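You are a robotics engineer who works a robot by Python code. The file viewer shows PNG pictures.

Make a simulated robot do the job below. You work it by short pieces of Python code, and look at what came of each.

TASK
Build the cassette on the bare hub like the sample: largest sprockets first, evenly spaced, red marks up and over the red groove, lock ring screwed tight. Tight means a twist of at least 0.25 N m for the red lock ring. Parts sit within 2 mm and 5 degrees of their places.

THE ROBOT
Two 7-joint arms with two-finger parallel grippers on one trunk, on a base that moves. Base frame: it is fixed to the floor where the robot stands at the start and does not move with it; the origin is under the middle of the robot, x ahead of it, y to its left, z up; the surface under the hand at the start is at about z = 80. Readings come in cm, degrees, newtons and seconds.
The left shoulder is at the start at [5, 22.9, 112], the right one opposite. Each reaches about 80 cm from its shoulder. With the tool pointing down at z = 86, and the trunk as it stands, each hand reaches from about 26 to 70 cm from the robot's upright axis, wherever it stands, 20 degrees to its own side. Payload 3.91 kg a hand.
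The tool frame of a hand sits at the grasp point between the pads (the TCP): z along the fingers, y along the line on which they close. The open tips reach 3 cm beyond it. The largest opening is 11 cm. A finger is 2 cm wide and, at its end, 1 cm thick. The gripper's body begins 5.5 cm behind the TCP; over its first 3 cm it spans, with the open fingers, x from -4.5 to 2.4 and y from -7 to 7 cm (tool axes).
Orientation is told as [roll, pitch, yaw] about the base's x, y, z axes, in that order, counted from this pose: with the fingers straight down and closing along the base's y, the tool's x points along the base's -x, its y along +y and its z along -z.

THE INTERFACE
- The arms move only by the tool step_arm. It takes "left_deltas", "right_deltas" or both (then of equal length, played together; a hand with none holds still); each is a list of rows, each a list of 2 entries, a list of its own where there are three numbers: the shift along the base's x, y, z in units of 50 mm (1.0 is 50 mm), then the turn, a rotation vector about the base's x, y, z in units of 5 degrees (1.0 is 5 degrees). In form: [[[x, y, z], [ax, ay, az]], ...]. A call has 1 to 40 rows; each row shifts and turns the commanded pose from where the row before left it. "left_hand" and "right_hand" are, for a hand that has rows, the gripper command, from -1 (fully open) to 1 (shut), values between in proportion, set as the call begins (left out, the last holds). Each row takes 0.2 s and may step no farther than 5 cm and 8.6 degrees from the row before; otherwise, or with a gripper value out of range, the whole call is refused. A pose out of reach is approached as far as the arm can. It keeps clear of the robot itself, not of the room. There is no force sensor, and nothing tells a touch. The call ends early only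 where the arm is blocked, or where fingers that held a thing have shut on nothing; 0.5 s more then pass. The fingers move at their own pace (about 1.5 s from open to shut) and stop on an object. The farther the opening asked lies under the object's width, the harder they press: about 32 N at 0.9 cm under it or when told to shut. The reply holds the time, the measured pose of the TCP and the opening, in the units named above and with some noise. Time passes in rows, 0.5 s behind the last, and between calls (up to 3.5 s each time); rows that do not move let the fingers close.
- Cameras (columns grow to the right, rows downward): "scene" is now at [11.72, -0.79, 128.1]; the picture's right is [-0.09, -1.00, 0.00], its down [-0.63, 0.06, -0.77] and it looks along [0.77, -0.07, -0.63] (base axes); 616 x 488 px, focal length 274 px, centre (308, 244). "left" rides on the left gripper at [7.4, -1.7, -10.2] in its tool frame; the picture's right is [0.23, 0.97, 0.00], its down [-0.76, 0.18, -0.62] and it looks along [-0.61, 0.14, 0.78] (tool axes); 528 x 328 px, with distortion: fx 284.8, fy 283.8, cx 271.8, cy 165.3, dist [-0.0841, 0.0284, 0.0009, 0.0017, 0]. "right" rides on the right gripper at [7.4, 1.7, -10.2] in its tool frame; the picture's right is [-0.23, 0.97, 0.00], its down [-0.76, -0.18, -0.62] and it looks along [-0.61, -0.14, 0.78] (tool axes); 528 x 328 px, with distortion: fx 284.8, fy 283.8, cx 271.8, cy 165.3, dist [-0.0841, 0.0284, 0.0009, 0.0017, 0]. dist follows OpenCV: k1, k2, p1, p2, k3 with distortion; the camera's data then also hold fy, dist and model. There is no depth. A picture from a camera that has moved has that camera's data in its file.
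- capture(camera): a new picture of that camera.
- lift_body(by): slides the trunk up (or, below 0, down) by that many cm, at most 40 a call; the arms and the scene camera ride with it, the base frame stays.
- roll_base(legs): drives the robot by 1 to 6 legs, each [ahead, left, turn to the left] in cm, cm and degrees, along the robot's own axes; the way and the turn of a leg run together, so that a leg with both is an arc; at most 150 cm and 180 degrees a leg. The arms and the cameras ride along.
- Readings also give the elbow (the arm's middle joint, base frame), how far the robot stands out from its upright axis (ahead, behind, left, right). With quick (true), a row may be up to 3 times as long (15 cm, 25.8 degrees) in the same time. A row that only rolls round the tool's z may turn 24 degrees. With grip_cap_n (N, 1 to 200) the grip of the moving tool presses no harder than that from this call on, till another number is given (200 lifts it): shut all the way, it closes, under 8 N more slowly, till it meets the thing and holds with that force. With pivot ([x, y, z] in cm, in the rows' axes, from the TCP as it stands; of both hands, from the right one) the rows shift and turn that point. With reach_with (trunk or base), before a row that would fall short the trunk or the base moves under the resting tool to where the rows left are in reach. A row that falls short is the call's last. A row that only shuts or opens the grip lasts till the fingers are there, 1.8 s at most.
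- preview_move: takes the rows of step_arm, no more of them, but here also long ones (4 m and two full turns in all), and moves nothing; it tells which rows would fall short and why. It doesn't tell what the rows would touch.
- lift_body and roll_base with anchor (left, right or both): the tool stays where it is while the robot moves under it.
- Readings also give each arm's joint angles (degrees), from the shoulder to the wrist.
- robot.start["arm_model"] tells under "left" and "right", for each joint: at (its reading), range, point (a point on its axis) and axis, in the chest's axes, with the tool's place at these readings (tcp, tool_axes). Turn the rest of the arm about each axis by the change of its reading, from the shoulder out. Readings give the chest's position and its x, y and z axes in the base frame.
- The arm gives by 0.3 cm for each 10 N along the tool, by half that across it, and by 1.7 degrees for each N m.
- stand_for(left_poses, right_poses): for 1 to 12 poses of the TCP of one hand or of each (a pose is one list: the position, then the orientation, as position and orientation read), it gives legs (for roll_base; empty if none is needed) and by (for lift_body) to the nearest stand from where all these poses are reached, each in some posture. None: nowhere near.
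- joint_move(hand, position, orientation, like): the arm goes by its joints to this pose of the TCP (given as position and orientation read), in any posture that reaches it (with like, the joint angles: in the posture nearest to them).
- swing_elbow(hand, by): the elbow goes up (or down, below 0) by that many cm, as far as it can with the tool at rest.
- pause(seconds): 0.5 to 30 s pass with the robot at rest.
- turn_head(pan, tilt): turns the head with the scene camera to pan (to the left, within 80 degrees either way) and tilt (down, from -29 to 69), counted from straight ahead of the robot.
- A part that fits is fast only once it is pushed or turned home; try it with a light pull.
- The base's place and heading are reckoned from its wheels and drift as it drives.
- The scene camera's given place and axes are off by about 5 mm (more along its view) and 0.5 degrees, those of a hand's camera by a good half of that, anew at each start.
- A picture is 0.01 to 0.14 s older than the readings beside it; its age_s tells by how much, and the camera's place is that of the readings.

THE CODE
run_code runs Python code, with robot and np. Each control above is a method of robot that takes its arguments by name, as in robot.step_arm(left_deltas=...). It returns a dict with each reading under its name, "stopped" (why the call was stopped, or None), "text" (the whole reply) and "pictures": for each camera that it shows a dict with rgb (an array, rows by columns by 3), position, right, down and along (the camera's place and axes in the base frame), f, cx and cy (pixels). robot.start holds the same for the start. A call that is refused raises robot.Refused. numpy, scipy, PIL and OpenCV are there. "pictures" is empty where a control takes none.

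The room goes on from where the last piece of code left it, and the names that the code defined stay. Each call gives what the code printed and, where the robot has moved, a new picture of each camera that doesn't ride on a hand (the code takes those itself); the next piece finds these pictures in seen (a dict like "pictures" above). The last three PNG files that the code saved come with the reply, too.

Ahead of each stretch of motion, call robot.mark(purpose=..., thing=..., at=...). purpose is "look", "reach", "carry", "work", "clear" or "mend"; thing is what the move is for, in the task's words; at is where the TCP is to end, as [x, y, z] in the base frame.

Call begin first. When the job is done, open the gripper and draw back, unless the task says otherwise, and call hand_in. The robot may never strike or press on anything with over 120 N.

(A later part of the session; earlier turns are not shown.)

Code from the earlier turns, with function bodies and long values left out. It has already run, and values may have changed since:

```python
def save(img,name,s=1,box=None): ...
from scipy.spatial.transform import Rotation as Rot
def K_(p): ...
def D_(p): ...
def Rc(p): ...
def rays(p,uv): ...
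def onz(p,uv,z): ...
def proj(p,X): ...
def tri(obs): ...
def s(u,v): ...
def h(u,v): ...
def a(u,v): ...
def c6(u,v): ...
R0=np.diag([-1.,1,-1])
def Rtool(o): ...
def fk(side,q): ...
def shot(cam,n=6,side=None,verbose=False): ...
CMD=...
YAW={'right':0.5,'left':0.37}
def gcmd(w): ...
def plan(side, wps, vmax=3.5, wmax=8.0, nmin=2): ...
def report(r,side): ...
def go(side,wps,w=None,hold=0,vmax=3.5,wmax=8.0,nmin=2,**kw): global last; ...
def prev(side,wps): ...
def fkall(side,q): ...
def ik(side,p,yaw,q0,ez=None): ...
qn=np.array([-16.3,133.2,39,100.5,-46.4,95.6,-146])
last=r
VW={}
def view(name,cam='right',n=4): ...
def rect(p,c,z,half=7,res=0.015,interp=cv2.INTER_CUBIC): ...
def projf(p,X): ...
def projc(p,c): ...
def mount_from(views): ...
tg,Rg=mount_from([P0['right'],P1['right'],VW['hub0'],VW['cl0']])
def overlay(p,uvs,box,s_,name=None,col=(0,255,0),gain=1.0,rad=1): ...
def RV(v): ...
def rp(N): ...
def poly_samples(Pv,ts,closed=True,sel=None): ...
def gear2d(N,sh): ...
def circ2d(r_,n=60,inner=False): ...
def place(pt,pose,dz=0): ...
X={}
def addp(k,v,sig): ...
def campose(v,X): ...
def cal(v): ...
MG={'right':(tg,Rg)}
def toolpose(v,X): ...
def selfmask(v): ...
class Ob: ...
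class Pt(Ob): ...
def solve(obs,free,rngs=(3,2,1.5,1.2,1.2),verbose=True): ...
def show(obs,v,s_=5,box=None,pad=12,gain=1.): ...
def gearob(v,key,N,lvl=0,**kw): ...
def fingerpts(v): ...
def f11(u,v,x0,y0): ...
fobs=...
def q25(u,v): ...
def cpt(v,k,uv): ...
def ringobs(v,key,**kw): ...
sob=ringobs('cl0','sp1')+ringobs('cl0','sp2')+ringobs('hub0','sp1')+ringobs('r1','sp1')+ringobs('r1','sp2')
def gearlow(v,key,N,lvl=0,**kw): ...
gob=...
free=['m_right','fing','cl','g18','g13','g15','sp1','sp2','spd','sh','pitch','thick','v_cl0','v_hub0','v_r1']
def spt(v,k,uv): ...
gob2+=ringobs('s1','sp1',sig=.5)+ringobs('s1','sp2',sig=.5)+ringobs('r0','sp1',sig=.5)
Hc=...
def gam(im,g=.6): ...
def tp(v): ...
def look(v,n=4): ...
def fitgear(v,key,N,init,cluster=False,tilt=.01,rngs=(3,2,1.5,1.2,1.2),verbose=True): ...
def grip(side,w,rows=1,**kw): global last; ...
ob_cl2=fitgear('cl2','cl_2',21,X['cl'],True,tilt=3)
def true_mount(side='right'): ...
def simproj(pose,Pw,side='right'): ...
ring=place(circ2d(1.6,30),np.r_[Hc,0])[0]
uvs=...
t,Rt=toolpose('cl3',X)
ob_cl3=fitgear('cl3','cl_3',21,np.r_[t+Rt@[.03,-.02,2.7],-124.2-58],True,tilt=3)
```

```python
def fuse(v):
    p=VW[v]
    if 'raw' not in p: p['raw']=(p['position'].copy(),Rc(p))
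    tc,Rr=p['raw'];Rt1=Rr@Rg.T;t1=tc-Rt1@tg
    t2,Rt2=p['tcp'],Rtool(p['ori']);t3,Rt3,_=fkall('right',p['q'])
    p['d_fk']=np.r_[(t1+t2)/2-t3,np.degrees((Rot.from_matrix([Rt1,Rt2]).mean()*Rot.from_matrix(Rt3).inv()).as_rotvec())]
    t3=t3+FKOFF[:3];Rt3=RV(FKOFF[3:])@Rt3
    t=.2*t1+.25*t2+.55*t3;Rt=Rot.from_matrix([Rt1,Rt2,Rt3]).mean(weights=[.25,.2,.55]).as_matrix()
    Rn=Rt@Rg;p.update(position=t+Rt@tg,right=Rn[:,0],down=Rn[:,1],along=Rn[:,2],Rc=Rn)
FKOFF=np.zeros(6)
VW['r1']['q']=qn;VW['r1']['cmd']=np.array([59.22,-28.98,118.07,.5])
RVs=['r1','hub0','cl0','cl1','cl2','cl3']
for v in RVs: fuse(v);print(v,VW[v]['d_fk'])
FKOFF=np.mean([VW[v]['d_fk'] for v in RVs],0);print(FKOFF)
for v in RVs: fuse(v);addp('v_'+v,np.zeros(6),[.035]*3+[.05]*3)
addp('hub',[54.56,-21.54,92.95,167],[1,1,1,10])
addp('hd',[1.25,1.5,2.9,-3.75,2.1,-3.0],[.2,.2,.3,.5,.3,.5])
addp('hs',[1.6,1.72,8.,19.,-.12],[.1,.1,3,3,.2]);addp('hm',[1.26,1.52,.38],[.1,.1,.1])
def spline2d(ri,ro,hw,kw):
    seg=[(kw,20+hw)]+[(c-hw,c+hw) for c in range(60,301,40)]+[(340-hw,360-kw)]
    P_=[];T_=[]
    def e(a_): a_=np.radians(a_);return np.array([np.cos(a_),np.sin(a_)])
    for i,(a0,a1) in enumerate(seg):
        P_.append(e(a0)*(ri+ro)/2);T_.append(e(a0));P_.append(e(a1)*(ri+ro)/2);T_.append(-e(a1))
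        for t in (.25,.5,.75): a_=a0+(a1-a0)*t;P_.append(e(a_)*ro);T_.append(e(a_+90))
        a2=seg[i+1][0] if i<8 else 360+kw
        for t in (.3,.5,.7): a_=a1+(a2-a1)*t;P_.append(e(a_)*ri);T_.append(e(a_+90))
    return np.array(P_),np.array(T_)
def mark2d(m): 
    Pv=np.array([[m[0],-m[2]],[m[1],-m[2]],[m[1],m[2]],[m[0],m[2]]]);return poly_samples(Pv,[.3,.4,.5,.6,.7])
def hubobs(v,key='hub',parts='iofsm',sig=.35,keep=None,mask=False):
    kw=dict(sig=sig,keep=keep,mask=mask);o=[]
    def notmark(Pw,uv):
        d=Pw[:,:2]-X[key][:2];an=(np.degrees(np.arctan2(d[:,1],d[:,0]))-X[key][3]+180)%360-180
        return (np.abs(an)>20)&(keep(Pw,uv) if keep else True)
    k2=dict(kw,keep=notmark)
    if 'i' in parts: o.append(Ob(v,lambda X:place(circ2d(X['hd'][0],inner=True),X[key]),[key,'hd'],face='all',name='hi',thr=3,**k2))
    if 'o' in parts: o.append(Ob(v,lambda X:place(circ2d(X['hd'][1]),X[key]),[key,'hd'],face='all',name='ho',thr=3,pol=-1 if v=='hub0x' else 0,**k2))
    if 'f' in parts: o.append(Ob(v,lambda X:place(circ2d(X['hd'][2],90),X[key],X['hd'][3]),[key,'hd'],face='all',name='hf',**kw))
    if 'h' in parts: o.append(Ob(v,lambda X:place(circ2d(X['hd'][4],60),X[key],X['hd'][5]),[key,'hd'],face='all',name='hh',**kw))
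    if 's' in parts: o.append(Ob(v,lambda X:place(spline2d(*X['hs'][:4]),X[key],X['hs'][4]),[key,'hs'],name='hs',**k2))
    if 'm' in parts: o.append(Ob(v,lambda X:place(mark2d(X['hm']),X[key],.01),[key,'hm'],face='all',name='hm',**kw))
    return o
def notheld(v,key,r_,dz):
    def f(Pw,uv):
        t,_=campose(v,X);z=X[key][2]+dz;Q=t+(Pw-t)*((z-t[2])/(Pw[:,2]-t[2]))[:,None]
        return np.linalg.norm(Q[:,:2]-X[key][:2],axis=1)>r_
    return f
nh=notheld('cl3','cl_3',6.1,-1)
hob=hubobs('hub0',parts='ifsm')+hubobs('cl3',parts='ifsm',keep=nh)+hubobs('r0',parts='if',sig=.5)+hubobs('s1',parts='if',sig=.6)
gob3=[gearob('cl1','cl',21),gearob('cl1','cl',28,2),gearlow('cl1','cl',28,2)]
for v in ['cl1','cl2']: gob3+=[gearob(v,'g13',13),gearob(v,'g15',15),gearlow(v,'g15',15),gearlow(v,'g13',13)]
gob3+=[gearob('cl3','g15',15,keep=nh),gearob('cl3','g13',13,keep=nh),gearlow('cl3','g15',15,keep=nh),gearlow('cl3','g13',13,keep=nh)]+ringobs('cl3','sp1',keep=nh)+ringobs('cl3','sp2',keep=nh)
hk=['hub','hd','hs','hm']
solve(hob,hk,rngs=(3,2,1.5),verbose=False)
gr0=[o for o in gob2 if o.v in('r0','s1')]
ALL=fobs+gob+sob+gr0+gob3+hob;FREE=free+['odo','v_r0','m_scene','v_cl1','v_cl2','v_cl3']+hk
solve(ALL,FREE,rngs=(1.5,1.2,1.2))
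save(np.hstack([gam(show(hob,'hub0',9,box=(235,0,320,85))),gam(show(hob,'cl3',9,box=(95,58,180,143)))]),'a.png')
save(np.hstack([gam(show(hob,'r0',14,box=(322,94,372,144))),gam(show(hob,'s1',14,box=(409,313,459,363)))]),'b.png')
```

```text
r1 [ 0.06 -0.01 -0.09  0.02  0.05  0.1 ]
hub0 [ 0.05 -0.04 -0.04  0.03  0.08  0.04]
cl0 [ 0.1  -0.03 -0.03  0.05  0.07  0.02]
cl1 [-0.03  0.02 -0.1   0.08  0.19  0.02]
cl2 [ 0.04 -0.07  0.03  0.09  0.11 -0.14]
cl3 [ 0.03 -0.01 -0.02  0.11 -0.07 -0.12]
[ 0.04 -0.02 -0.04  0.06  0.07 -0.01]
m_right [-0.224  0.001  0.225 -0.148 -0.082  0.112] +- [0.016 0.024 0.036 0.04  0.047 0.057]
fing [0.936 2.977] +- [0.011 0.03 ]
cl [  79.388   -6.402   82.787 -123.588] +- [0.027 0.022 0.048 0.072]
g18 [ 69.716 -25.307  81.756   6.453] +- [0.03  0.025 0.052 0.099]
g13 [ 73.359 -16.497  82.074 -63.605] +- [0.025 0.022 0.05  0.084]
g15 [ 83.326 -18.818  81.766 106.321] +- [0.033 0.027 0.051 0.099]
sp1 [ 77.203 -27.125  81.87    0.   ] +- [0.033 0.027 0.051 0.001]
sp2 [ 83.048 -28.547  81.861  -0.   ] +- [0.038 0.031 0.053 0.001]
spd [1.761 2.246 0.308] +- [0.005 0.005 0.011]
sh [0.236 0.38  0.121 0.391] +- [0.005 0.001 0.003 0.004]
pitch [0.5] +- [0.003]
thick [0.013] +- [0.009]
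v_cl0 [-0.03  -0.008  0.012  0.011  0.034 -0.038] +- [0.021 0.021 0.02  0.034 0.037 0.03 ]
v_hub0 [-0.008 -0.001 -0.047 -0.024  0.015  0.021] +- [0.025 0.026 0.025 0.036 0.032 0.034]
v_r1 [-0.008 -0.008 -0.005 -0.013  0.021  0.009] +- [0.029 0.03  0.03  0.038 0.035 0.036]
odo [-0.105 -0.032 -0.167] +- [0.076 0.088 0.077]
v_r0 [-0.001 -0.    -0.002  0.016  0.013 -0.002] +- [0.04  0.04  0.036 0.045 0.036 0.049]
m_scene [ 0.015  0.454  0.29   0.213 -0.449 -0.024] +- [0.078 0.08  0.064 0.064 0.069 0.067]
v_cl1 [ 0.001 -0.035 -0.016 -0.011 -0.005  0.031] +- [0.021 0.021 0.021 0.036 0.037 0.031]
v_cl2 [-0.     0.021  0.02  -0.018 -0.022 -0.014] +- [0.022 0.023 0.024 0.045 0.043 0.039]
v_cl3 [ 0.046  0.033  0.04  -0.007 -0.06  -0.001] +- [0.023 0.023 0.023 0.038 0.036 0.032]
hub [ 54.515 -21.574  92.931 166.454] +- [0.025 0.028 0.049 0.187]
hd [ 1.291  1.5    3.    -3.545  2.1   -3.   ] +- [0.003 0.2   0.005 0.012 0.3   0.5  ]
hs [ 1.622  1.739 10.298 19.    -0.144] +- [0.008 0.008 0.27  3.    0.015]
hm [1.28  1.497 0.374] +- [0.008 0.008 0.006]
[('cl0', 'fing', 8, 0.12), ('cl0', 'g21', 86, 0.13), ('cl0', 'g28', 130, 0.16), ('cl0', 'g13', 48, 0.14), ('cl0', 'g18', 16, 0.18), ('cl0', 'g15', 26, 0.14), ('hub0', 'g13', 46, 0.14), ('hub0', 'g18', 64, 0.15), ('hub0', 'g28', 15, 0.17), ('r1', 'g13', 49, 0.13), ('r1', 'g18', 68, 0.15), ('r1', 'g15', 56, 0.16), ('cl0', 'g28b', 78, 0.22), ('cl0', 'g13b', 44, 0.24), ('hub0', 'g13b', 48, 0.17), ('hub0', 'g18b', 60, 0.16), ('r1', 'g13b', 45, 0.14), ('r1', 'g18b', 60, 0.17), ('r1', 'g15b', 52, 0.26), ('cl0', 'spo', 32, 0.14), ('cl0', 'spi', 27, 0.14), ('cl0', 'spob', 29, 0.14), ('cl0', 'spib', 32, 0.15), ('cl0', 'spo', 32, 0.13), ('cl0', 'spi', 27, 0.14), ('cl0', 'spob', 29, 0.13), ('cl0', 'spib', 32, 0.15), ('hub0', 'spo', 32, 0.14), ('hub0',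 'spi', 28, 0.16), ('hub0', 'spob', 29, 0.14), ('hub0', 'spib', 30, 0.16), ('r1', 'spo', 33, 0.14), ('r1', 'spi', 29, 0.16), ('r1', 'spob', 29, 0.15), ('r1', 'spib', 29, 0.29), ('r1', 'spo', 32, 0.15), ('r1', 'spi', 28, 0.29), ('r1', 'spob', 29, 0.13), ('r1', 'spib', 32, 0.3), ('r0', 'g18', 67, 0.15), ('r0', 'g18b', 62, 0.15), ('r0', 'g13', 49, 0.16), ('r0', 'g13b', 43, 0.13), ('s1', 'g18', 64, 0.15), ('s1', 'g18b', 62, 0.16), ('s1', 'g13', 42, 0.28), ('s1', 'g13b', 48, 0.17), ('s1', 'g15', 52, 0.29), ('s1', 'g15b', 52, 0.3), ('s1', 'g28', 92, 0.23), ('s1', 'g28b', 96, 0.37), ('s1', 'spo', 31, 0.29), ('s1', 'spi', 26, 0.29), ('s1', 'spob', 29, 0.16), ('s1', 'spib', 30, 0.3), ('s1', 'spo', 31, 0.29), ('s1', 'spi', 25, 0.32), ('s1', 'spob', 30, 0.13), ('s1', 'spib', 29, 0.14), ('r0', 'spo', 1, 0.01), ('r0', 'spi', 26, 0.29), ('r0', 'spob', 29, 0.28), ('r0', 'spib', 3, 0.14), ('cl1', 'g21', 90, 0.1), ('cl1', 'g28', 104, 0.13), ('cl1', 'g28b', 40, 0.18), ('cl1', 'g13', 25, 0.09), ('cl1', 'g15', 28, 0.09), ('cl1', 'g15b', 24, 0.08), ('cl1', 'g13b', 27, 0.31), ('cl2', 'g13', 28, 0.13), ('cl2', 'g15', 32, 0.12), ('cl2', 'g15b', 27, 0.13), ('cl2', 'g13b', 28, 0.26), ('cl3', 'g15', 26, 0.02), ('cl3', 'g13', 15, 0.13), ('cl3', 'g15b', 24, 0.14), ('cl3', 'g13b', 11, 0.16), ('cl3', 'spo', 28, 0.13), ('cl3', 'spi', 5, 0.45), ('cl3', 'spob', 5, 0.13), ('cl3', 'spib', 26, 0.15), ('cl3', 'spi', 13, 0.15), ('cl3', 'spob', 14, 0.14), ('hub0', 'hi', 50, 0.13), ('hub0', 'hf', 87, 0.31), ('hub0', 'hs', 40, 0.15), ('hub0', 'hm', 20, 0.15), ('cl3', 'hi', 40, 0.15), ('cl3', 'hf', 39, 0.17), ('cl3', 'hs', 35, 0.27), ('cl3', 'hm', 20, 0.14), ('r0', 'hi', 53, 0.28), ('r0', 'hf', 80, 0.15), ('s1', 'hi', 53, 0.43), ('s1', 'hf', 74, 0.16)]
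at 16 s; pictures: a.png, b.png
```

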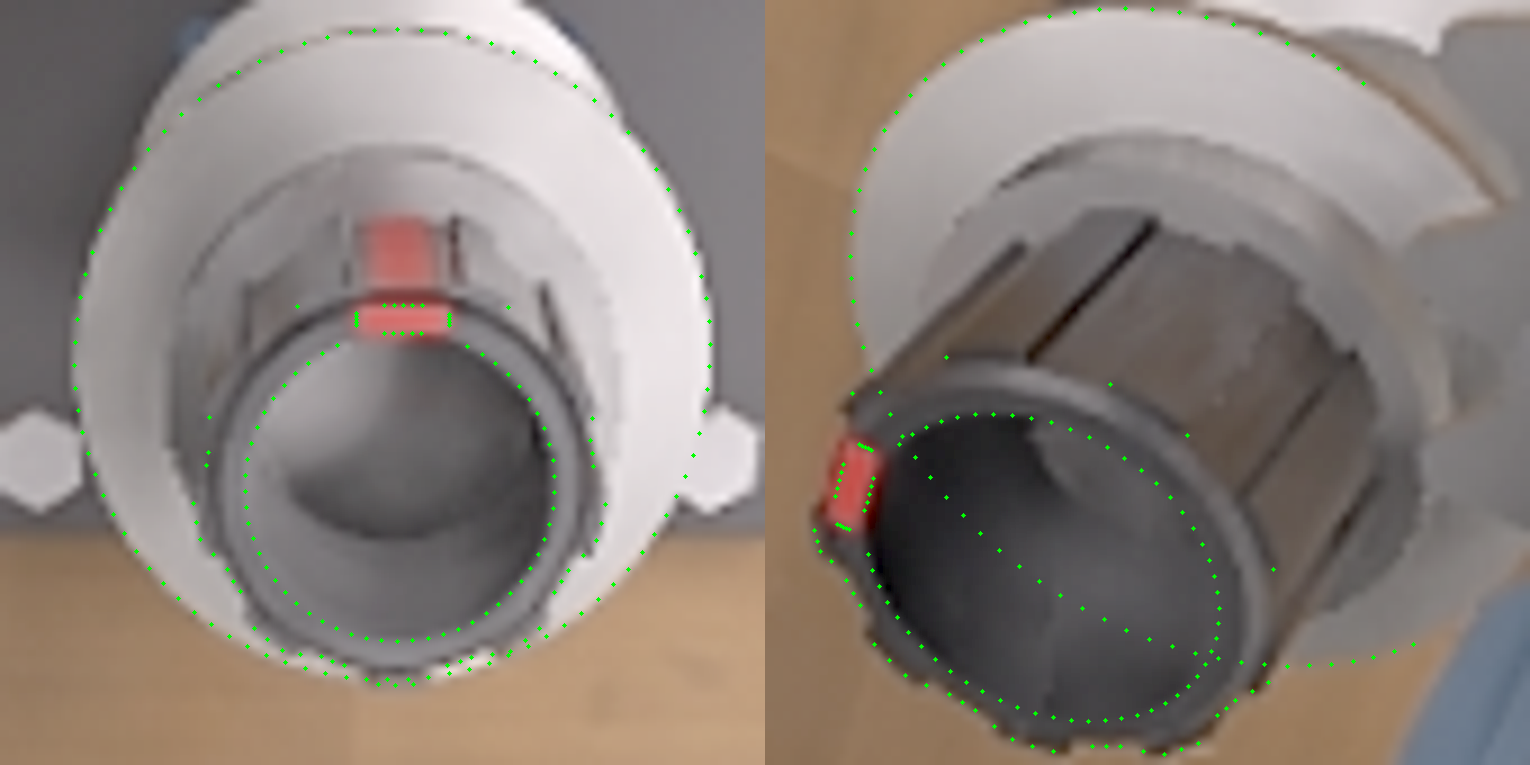

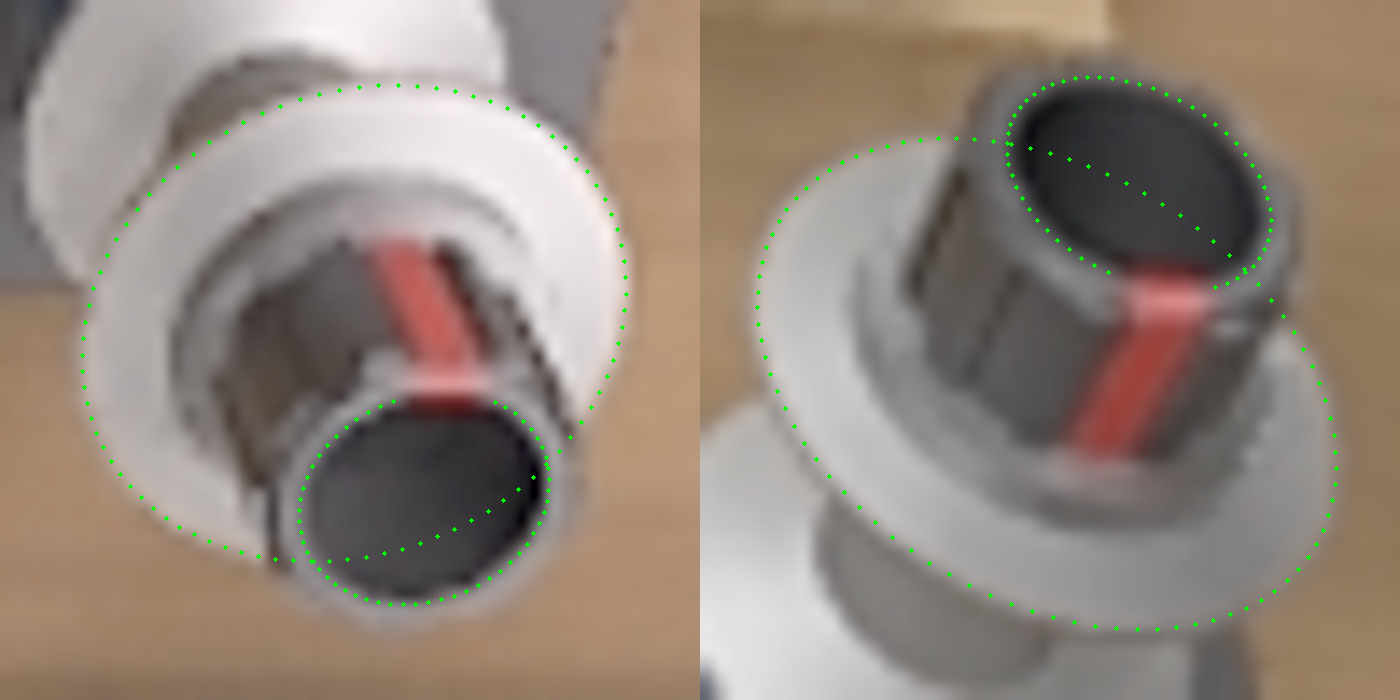

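```python
def intool(v,key):
    t,Rt=toolpose(v,X);e=Rot.from_matrix(Rt@R0).as_euler('xyz',degrees=True)
    return Rt.T@(X[key][:3]-t),X[key][3]-e[2]
def target(off,yaw,ztop,xy=None):
    xy=X['hub'][:2] if xy is None else xy
    return np.r_[np.r_[xy,ztop]-Rtool([0,0,yaw])@off,yaw]
def look(v,n=4):
    p=view(v,n=n);fuse(v);addp('v_'+v,np.zeros(6),[.035]*3+[.05]*3);tp(v);return p
# shoulder depth from foot of the red stripe and of a spline
for v,uv in [('s1',(409+(1100-700+.5)/14-.5,313+460/14-.5)),('r0',(322+392/14-.5,94+237/14-.5)),('hub0',(235+398/9-.5,216/9-.5))]:
    for dz in (-2.4,-2.6,-2.8,-3.0): print(v,dz,np.linalg.norm((onz(cal(v),uv,X['hub'][2]+dz)-X['hub'][:3])[:2]).round(2),end='; ')
    print()
ob_cl3=fitgear('cl3','cl_3',21,X['cl_3'],True,tilt=3)
off,dph=intool('cl3','cl_3');print(off,dph)
yw=(X['hub'][3]-dph+180)%360-180
T=target(off,yw,X['hub'][2]+1.2+.35);print(T)
go('right',[(T[0]+.8,T[1]+.4,T[2]+1.2,yw),tuple(T)],vmax=2.0)
p=look('cl4')
t,Rt=toolpose('cl4',X)
ob_cl4=fitgear('cl4','cl_4',21,np.r_[t+Rt@off,166.4],True,tilt=3)
def inbore(v,key,th_,r_=1.55):
    def f(Pw,uv):
        t,_=campose(v,X);ok=True
        for z in (X[key][2],X[key][2]-th_):
            Q=t+(Pw-t)*((z-t[2])/(Pw[:,2]-t[2]))[:,None];ok=ok&(np.linalg.norm(Q[:,:2]-X[key][:2],axis=1)<r_)
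        return ok
    return f
h4=hubobs('cl4',parts='ios',keep=inbore('cl4','cl_4',1.2))
save(show(ob_cl4,'cl4',2.5,box=(0,0,528,328)),'a.png')
save(np.hstack([gam(show(h4,'cl4',9,box=(235,78,320,163))),gam(overlay(p,[],(235,78,320,163),9))]),'b.png')
```

```text
s1 -2.4 1.78; s1 -2.6 1.65; s1 -2.8 1.52; s1 -3.0 1.4; 
r0 -2.4 1.8; r0 -2.6 1.69; r0 -2.8 1.58; r0 -3.0 1.48; 
hub0 -2.4 1.67; hub0 -2.6 1.63; hub0 -2.8 1.59; hub0 -3.0 1.55; 
cl_3 [  63.279  -16.664   96.268 -182.178    0.257   -0.173] +- [0.003 0.005 0.007 0.028 0.07  0.075]
[('cl3', 'g21', 83, 0.16), ('cl3', 'g28', 97, 0.15), ('cl3', 'g28b', 38, 0.6)]
  in tool [ 0.04 -0.02  2.7 ]
[ 0.04 -0.02  2.7 ] -124.07853023778664
[ 54.55 -21.61  97.18 -69.47]
t 17.4 stop None pos [54.64, -21.57, 97.2] ori [0.1, -0.2, -69.4] w 8.89 q [113.0, 60.3, -106.2, 131.0, -79.1, 85.7, -41.6] elb [41.96, -48.85, 118.14] chest [20.84, 0.01, 111.9] | cmd [ 54.55 -21.61  97.18] -69.47
cl4 cam in tool [  7.38   1.82 -10.35] [-60.54 -14.13  78.32] [-22.57  97.42   0.13]
cl4 tool(cam) [ 54.66 -21.49  97.23] [  0.09  -0.07 -69.29] read [ 54.64 -21.57  97.2 ] fk [ 54.6  -21.46  97.28] cmd [ 54.55 -21.61  97.18 -69.47] err [0.11 0.12 0.05]
cl_4 [ 54.631 -21.468  94.521 166.642   0.036  -0.074] +- [0.003 0.005 0.007 0.027 0.066 0.072]
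[('cl4', 'g21', 77, 0.15), ('cl4', 'g28', 105, 0.15), ('cl4', 'g28b', 38, 0.45)]
  in tool [ 0.03 -0.02  2.71]
at 17 s; pictures: scene, a.png, b.png
```

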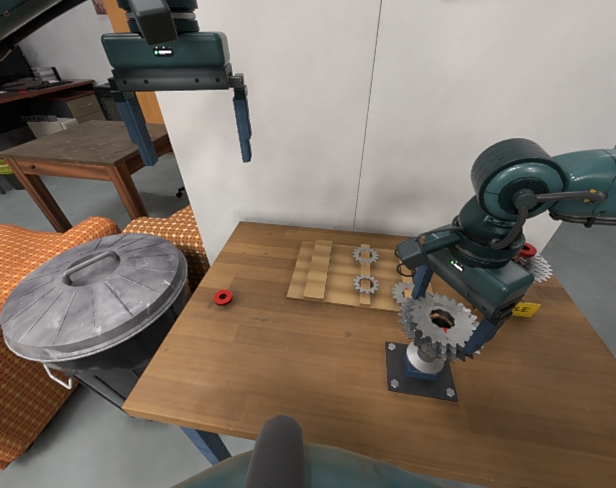

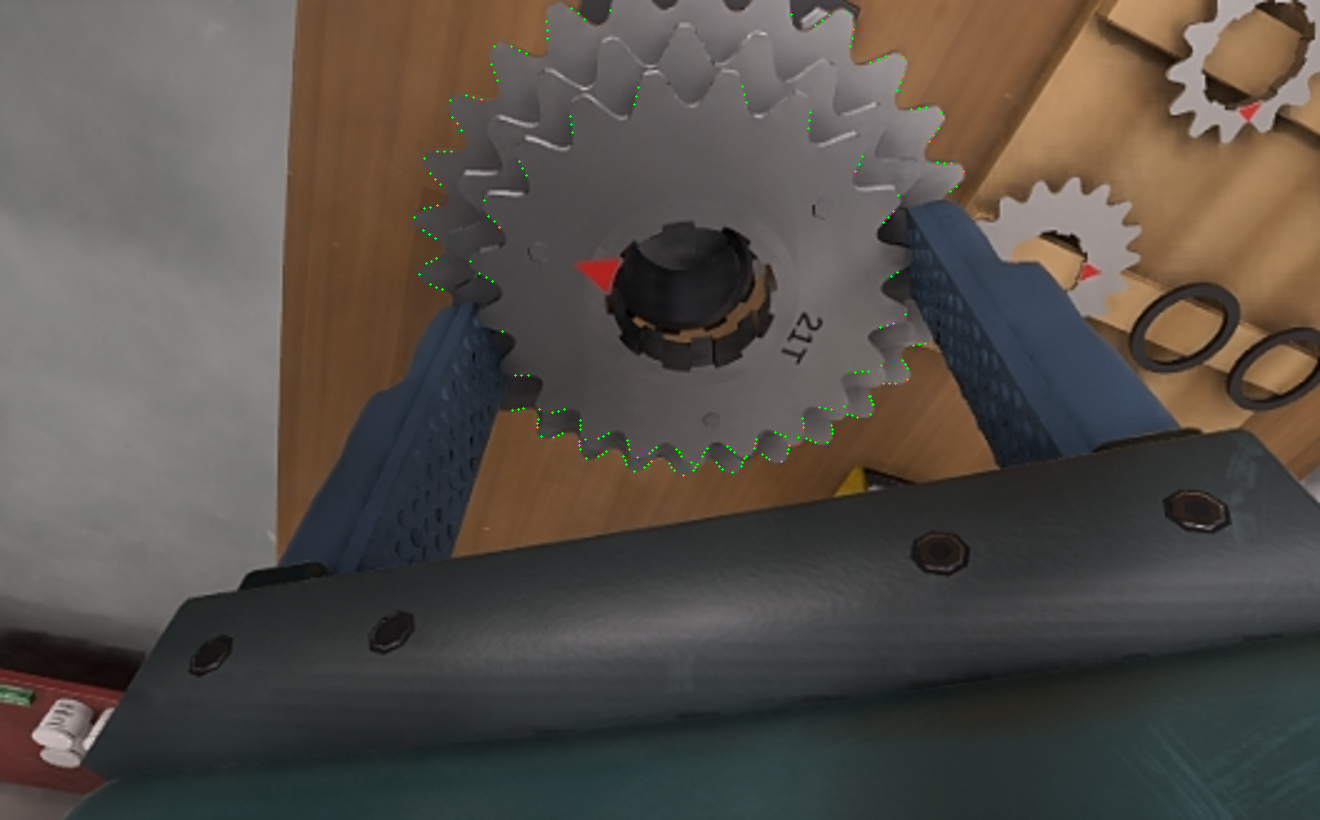

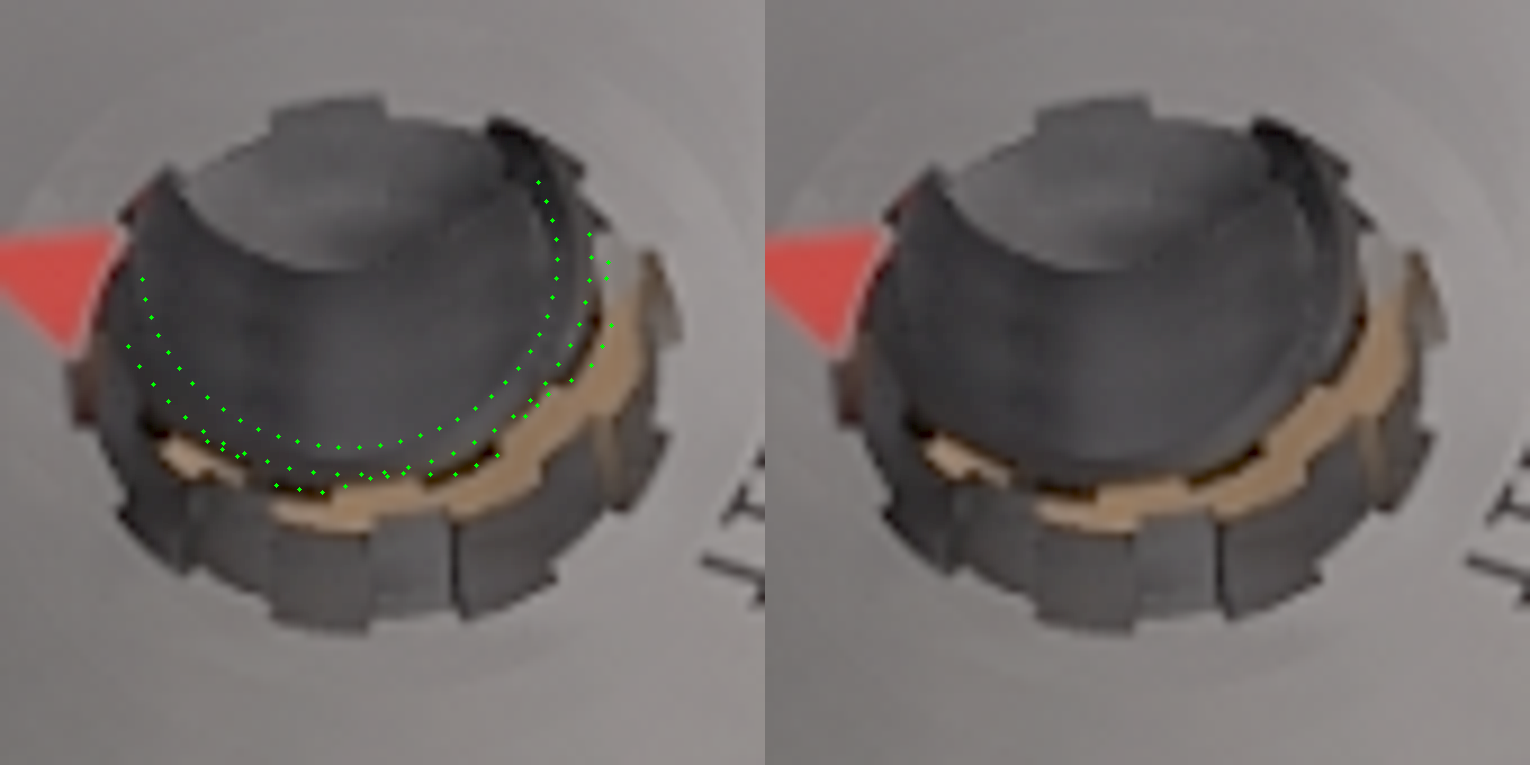

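```python
def landmarks(v,keys,keep=None):
    o=[]
    for k in keys:
        if k.startswith('sp'): o+=ringobs(v,k,keep=keep)
        else: o+=[gearob(v,k,int(k[1:]),keep=keep),gearlow(v,k,int(k[1:]),keep=keep)]
    return o
h4=hubobs('cl4',parts='s',keep=inbore('cl4','cl_4',1.2,1.62))
lm4=landmarks('cl4',['g13','g18','sp1','sp2'],keep=notheld('cl4','cl_4',6.1,-1))
addp('v_cl4',np.zeros(6),[.05]*3+[.07]*3)
solve(h4+lm4+ob_cl4,['v_cl4','cl_4'],rngs=(2,1.5,1.2,1.2))
print('offset',X['cl_4'][:4]-X['hub'])
ALL+=h4+lm4+ob_cl4;FREE+=['v_cl4','cl_4']
solve(ALL,FREE,rngs=(1.2,1.2),verbose=False)
with np.printoptions(precision=3):
    for k in ['m_right','hub','hs','v_cl4','v_cl3','v_hub0','cl_4']: print(k,X[k])
    print('offset',X['cl_4'][:4]-X['hub'])
save(np.hstack([gam(show(h4,'cl4',9,box=(235,78,320,163))),gam(show(lm4,'cl4',4.5,box=(370,0,528,170)))]),'b.png')
```

```text
v_cl4 [ 0.087  0.037 -0.054  0.039  0.005 -0.127] +- [0.011 0.02  0.02  0.04  0.033 0.022]
cl_4 [ 54.7   -21.426  94.461 166.515   0.073  -0.064] +- [0.007 0.014 0.022 0.035 0.077 0.079]
[('cl4', 'hs', 24, 0.15), ('cl4', 'g13', 25, 0.15), ('cl4', 'g13b', 26, 0.15), ('cl4', 'g18', 31, 0.15), ('cl4', 'g18b', 31, 0.15), ('cl4', 'spo', 31, 0.15), ('cl4', 'spi', 28, 0.3), ('cl4', 'spob', 29, 0.15), ('cl4', 'spib', 32, 0.15), ('cl4', 'spo', 16, 0.15), ('cl4', 'spi', 26, 0.15), ('cl4', 'spob', 26, 0.15), ('cl4', 'spib', 20, 0.15), ('cl4', 'g21', 77, 0.15), ('cl4', 'g28', 105, 0.15), ('cl4', 'g28b', 38, 0.43)]
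offset [0.19 0.15 1.53 0.06]
m_right [-0.217  0.002  0.216 -0.14  -0.105  0.117]
hub [ 54.499 -21.577  92.947 166.413]
hs [ 1.619  1.738 10.195 19.    -0.138]
v_cl4 [ 0.066  0.03  -0.045  0.022  0.004 -0.096]
v_cl3 [ 0.035  0.027  0.051 -0.01  -0.055  0.013]
v_hub0 [-0.015 -0.008 -0.039 -0.019  0.019  0.034]
cl_4 [ 54.684 -21.431  94.477 166.526   0.063  -0.038]
offset [0.185 0.146 1.53  0.113]
at 17 s; pictures: b.png
```

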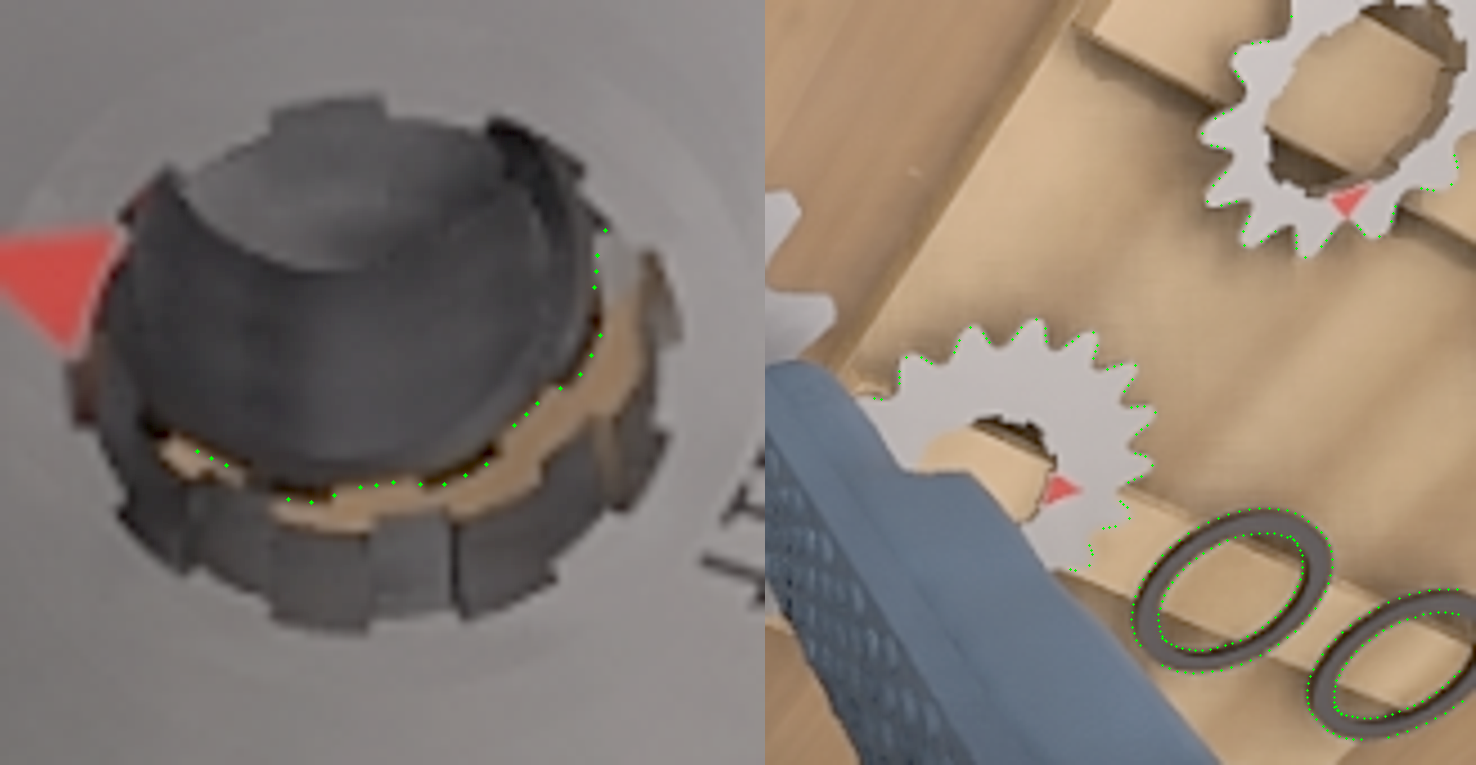

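```python
def rel(side,d,dyaw=0,**kw):
    c=CMD[side]['p']+np.array(d);return go(side,[(*c,YAW[side]+dyaw)],**kw)
def check(v,key,N,cluster,th_,lms,hubparts='s',prevkey=None,img='b.png'):
    p=look(v);addp('v_'+v,np.zeros(6),[.05]*3+[.07]*3)
    t,Rt=toolpose(v,X);e=Rot.from_matrix(Rt@R0).as_euler('xyz',degrees=True)
    ob=fitgear(v,key,N,np.r_[t+Rt@off,(e[2]+dph)%360],cluster,tilt=3,verbose=False)
    hb=hubobs(v,parts=hubparts,keep=inbore(v,key,th_,1.62)) if hubparts else []
    lm=landmarks(v,lms,keep=notheld(v,key,6.1 if cluster else rp(N)+.4,-1 if cluster else 0))
    solve(hb+lm+ob,['v_'+v,key],rngs=(2,1.5,1.2,1.2))
    with np.printoptions(precision=3): print('OFFSET',X[key][:4]-X['hub'],'tilt',X[key][4:],'intool',intool(v,key))
    save(np.hstack([gam(show(hb+ob,v,9,box=(235,78,320,163))),gam(overlay(p,[],(235,78,320,163),9))]),img)
    return hb+lm+ob
rel('right',[-.185,-.146,-.2],-.1)
o5=check('cl5','cl_5',21,True,1.2,['g13','g18','sp1','sp2'])
```

```text
t 18.0 stop None pos [54.54, -21.77, 96.95] ori [0.1, -0.2, -69.4] w 8.89 q [112.8, 60.9, -106.4, 131.2, -79.5, 85.6, -41.8] elb [41.96, -49.1, 117.84] chest [20.82, -0.01, 111.91] | cmd [ 54.36 -21.75  96.98] -69.57
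cl5 cam in tool [  7.33   1.82 -10.2 ] [-60.51 -14.14  78.36] [-22.6   97.42   0.13]
cl5 tool(cam) [ 54.59 -21.72  96.97] [  0.11  -0.03 -69.39] read [ 54.54 -21.77  96.95] fk [ 54.55 -21.71  97.07] cmd [ 54.36 -21.75  96.98 -69.57] err [ 0.22  0.03 -0.  ]
  in tool [ 0.04 -0.02  2.7 ]
v_cl5 [ 0.035  0.03  -0.013  0.016 -0.002 -0.046] +- [0.011 0.02  0.02  0.041 0.033 0.023]
cl_5 [ 54.589 -21.661  94.256 166.484   0.085  -0.047] +- [0.007 0.014 0.022 0.035 0.077 0.078]
[('cl5', 'hs', 26, 0.15), ('cl5', 'g13', 21, 0.14), ('cl5', 'g13b', 25, 0.16), ('cl5', 'g18', 35, 0.16), ('cl5', 'g18b', 34, 0.16), ('cl5', 'spo', 32, 0.07), ('cl5', 'spi', 28, 0.15), ('cl5', 'spob', 29, 0.15), ('cl5', 'spib', 31, 0.15), ('cl5', 'spo', 14, 0.15), ('cl5', 'spi', 25, 0.15), ('cl5', 'spob', 24, 0.15), ('cl5', 'spib', 18, 0.07), ('cl5', 'g21', 80, 0.15), ('cl5', 'g28', 105, 0.15), ('cl5', 'g28b', 38, 0.44)]
OFFSET [ 0.09  -0.084  1.308  0.071] tilt [ 0.085 -0.047] intool (array([ 0.037, -0.021,  2.704]), np.float64(235.91958592115787))
at 18 s; pictures: scene, b.png
```

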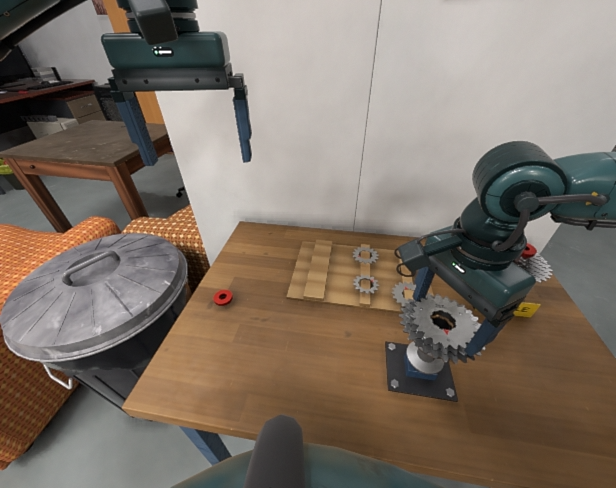

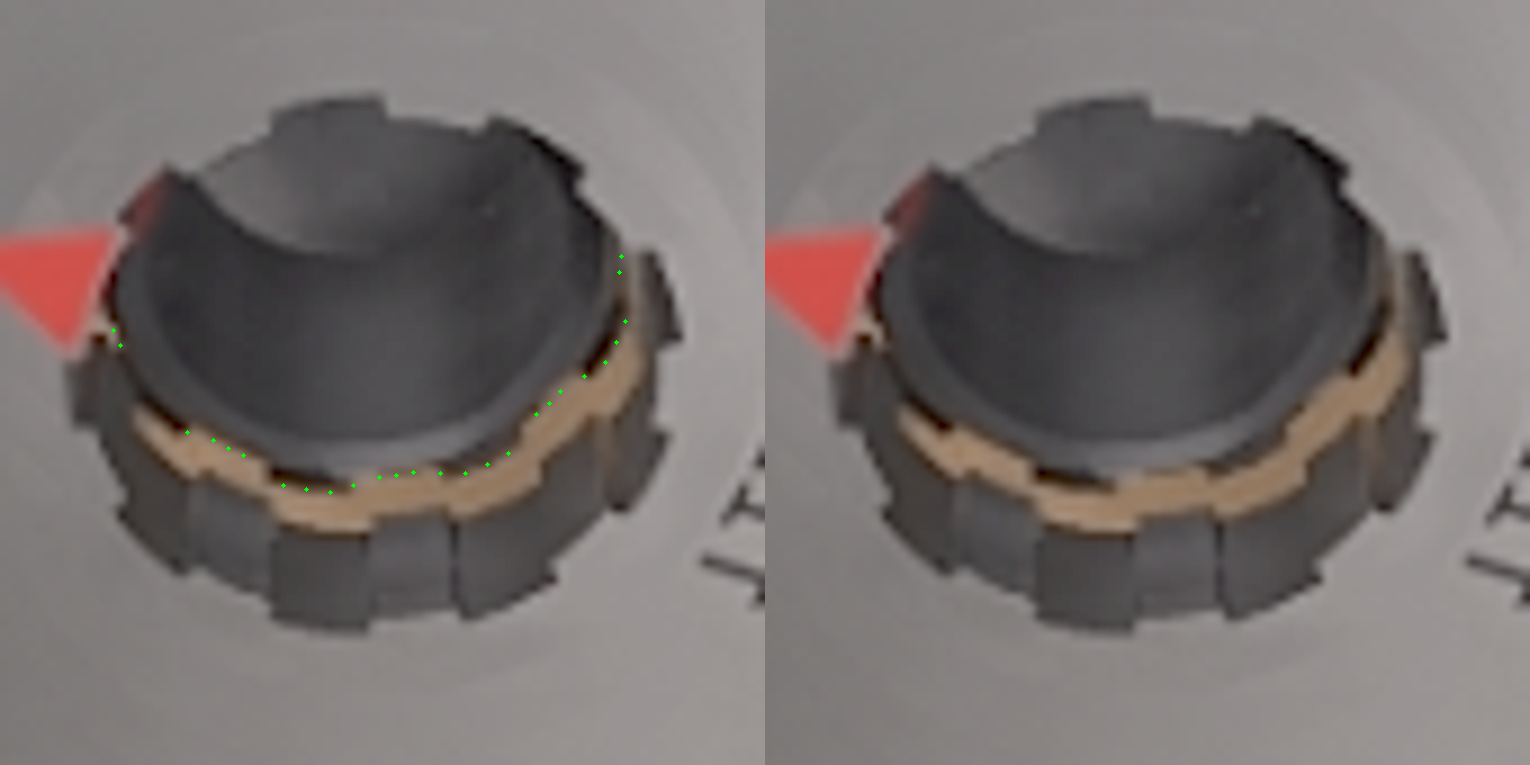

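```python
c=CMD['right']['p'].copy();y_=YAW['right']
go('right',[(c[0]-.09,c[1]+.07,c[2]-.05,y_),(c[0]-.09,c[1]+.07,c[2]-.55,y_)],vmax=.2)
o6=check('cl6','cl_6',21,True,1.2,['g13','g18','sp1','sp2'],hubparts='i')
```

```text
t 19.5 stop None pos [54.45, -21.54, 96.38] ori [0.1, -0.2, -69.4] w 8.89 q [112.1, 60.9, -106.8, 131.6, -80.4, 85.1, -41.4] elb [41.88, -48.91, 117.59] chest [20.83, 0.02, 111.91] | cmd [ 54.27 -21.68  96.43] -69.57
cl6 cam in tool [  7.21   1.63 -10.27] [-60.55 -14.23  78.3 ] [-22.81  97.36   0.05]
cl6 tool(cam) [ 54.44 -21.64  96.42] [  0.06  -0.08 -69.43] read [ 54.45 -21.54  96.38] fk [ 54.41 -21.68  96.51] cmd [ 54.27 -21.68  96.43 -69.57] err [ 0.16  0.04 -0.01]
  in tool [ 0.04 -0.02  2.7 ]
v_cl6 [ 0.077 -0.002 -0.003  0.055 -0.028  0.003] +- [0.011 0.018 0.019 0.039 0.033 0.022]
cl_6 [ 54.494 -21.602  93.714 166.496   0.068  -0.012] +- [0.007 0.013 0.021 0.035 0.076 0.078]
[('cl6', 'hi', 33, 0.16), ('cl6', 'g13', 18, 0.14), ('cl6', 'g13b', 26, 0.14), ('cl6', 'g18', 34, 0.15), ('cl6', 'g18b', 33, 0.16), ('cl6', 'spo', 32, 0.14), ('cl6', 'spi', 29, 0.15), ('cl6', 'spob', 29, 0.15), ('cl6', 'spib', 32, 0.15), ('cl6', 'spo', 1, 0.14), ('cl6', 'spi', 22, 0.15), ('cl6', 'spob', 22, 0.15), ('cl6', 'spib', 15, 0.16), ('cl6', 'g21', 79, 0.15), ('cl6', 'g28', 105, 0.15), ('cl6', 'g28b', 38, 0.45)]
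OFFSET [-0.005 -0.026  0.767  0.083] tilt [ 0.068 -0.012] intool (array([ 0.04 , -0.019,  2.699]), np.float64(235.91815449330258))
at 19 s; pictures: scene, b.png
```

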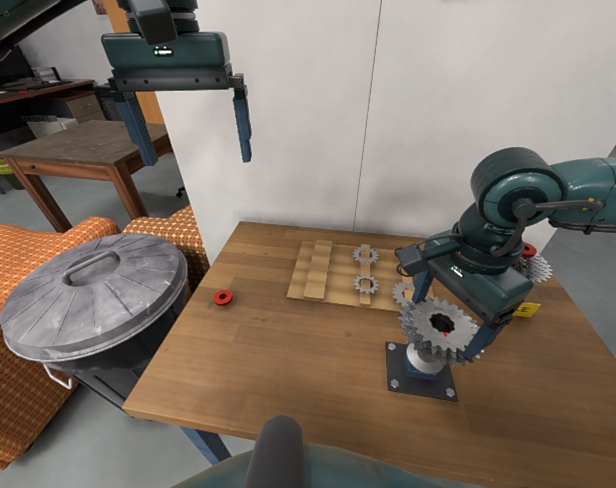

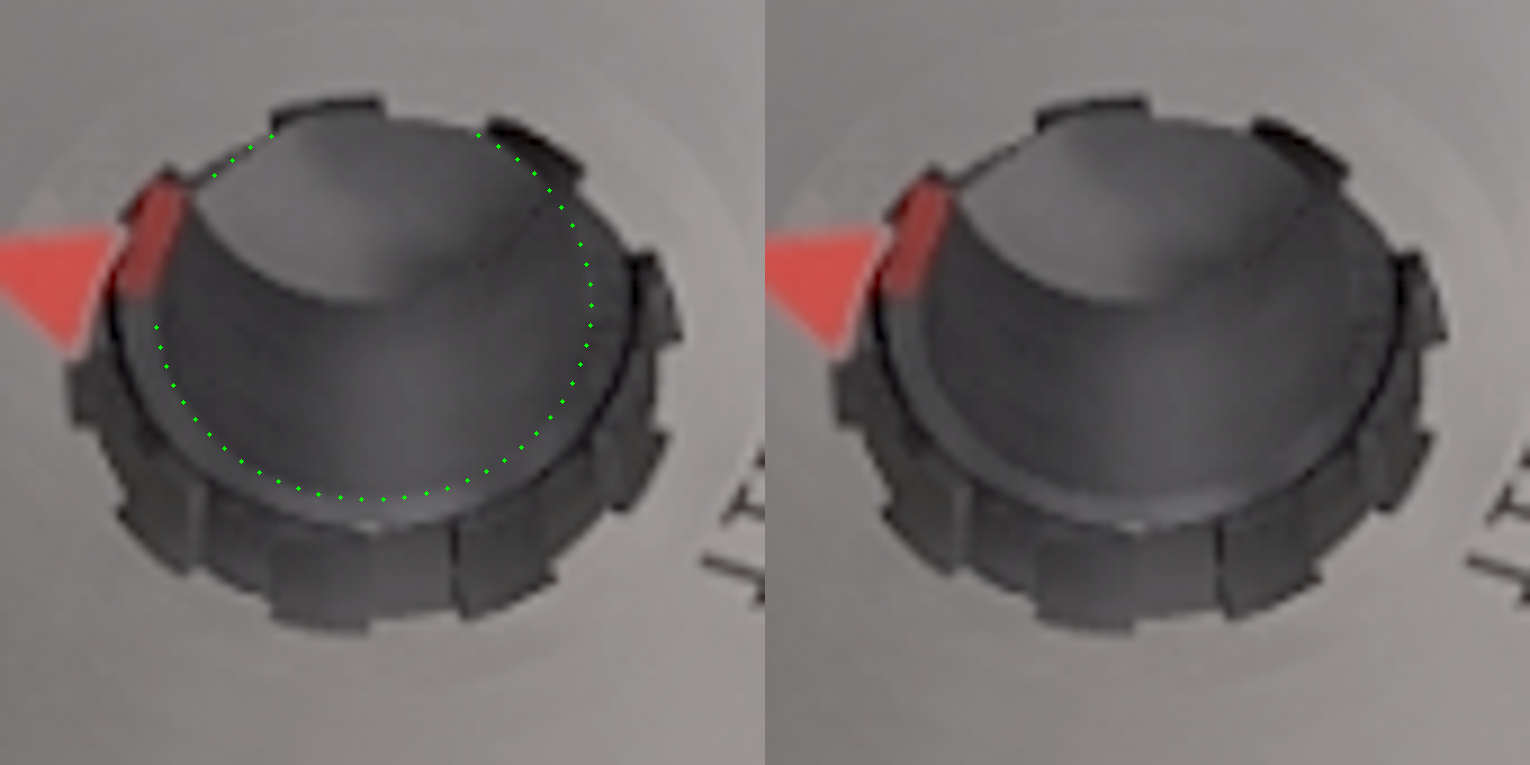

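```python
rel('right',[.03,.01,-2.4],vmax=.6)
o7=check('cl7','cl_7',21,True,1.2,['g13','g18','sp1','sp2'],hubparts='')
h7=hubobs('cl7',parts='ism')
solve(o7+h7,['v_cl7','cl_7'],rngs=(1.5,1.2));print(X['cl_7'][:4]-X['hub'])
save(gam(show(o7+h7,'cl7',4,box=(150,0,528,200))),'b.png')
```

```text
t 20.9 stop None pos [54.42, -21.63, 94.19] ori [0.0, -0.2, -69.4] w 8.89 q [109.0, 60.8, -108.3, 131.9, -84.3, 82.8, -40.9] elb [42.12, -48.86, 116.69] chest [20.79, 0.02, 111.93] | cmd [ 54.3  -21.67  94.03] -69.57
cl7 cam in tool [  7.37   1.81 -10.33] [-60.53 -14.04  78.35] [-22.65  97.4   -0.04]
cl7 tool(cam) [ 54.48 -21.63  94.22] [  0.02  -0.07 -69.37] read [ 54.42 -21.63  94.19] fk [ 54.45 -21.66  94.28] cmd [ 54.3  -21.67  94.03 -69.57] err [0.17 0.04 0.19]
  in tool [ 0.04 -0.02  2.7 ]
v_cl7 [ 0.047 -0.003 -0.021  0.013  0.01   0.002] +- [0.022 0.024 0.031 0.05  0.05  0.037]
cl_7 [ 54.491 -21.6    91.499 166.567   0.038   0.026] +- [0.016 0.017 0.03  0.045 0.082 0.086]
[('cl7', 'g13', 14, 0.14), ('cl7', 'g13b', 25, 0.15), ('cl7', 'g18', 35, 0.15), ('cl7', 'g18b', 35, 0.15), ('cl7', 'spo', 32, 0.15), ('cl7', 'spi', 29, 0.15), ('cl7', 'spob', 29, 0.15), ('cl7', 'spib', 32, 0.15), ('cl7', 'spi', 3, 0.0), ('cl7', 'spob', 7, 0.15), ('cl7', 'g21', 81, 0.15), ('cl7', 'g28', 105, 0.14), ('cl7', 'g28b', 38, 0.31)]
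OFFSET [-0.008 -0.023 -1.448  0.154] tilt [0.038 0.026] intool (array([ 0.039, -0.02 ,  2.7  ]), np.float64(235.93670750942334))
v_cl7 [ 0.032 -0.014 -0.049  0.029 -0.048  0.004] +- [0.006 0.013 0.013 0.037 0.022 0.023]
cl_7 [ 54.489 -21.607  91.471 166.567   0.057  -0.026] +- [0.004 0.01  0.015 0.035 0.075 0.073]
[('cl7', 'g13', 14, 0.15), ('cl7', 'g13b', 25, 0.15), ('cl7', 'g18', 35, 0.14), ('cl7', 'g18b', 35, 0.14), ('cl7', 'spo', 32, 0.07), ('cl7', 'spi', 29, 0.14), ('cl7', 'spob', 29, 0.14), ('cl7', 'spib', 32, 0.16), ('cl7', 'spi', 3, 0.01), ('cl7', 'spob', 7, 0.13), ('cl7', 'g21', 81, 0.15), ('cl7', 'g28', 105, 0.14), ('cl7', 'g28b', 38, 0.31), ('cl7', 'hi', 52, 0.14), ('cl7', 'hs', 38, 0.29), ('cl7', 'hm', 20, 0.28)]
[-0.01 -0.03 -1.48  0.15]
at 21 s; pictures: scene, b.png
```

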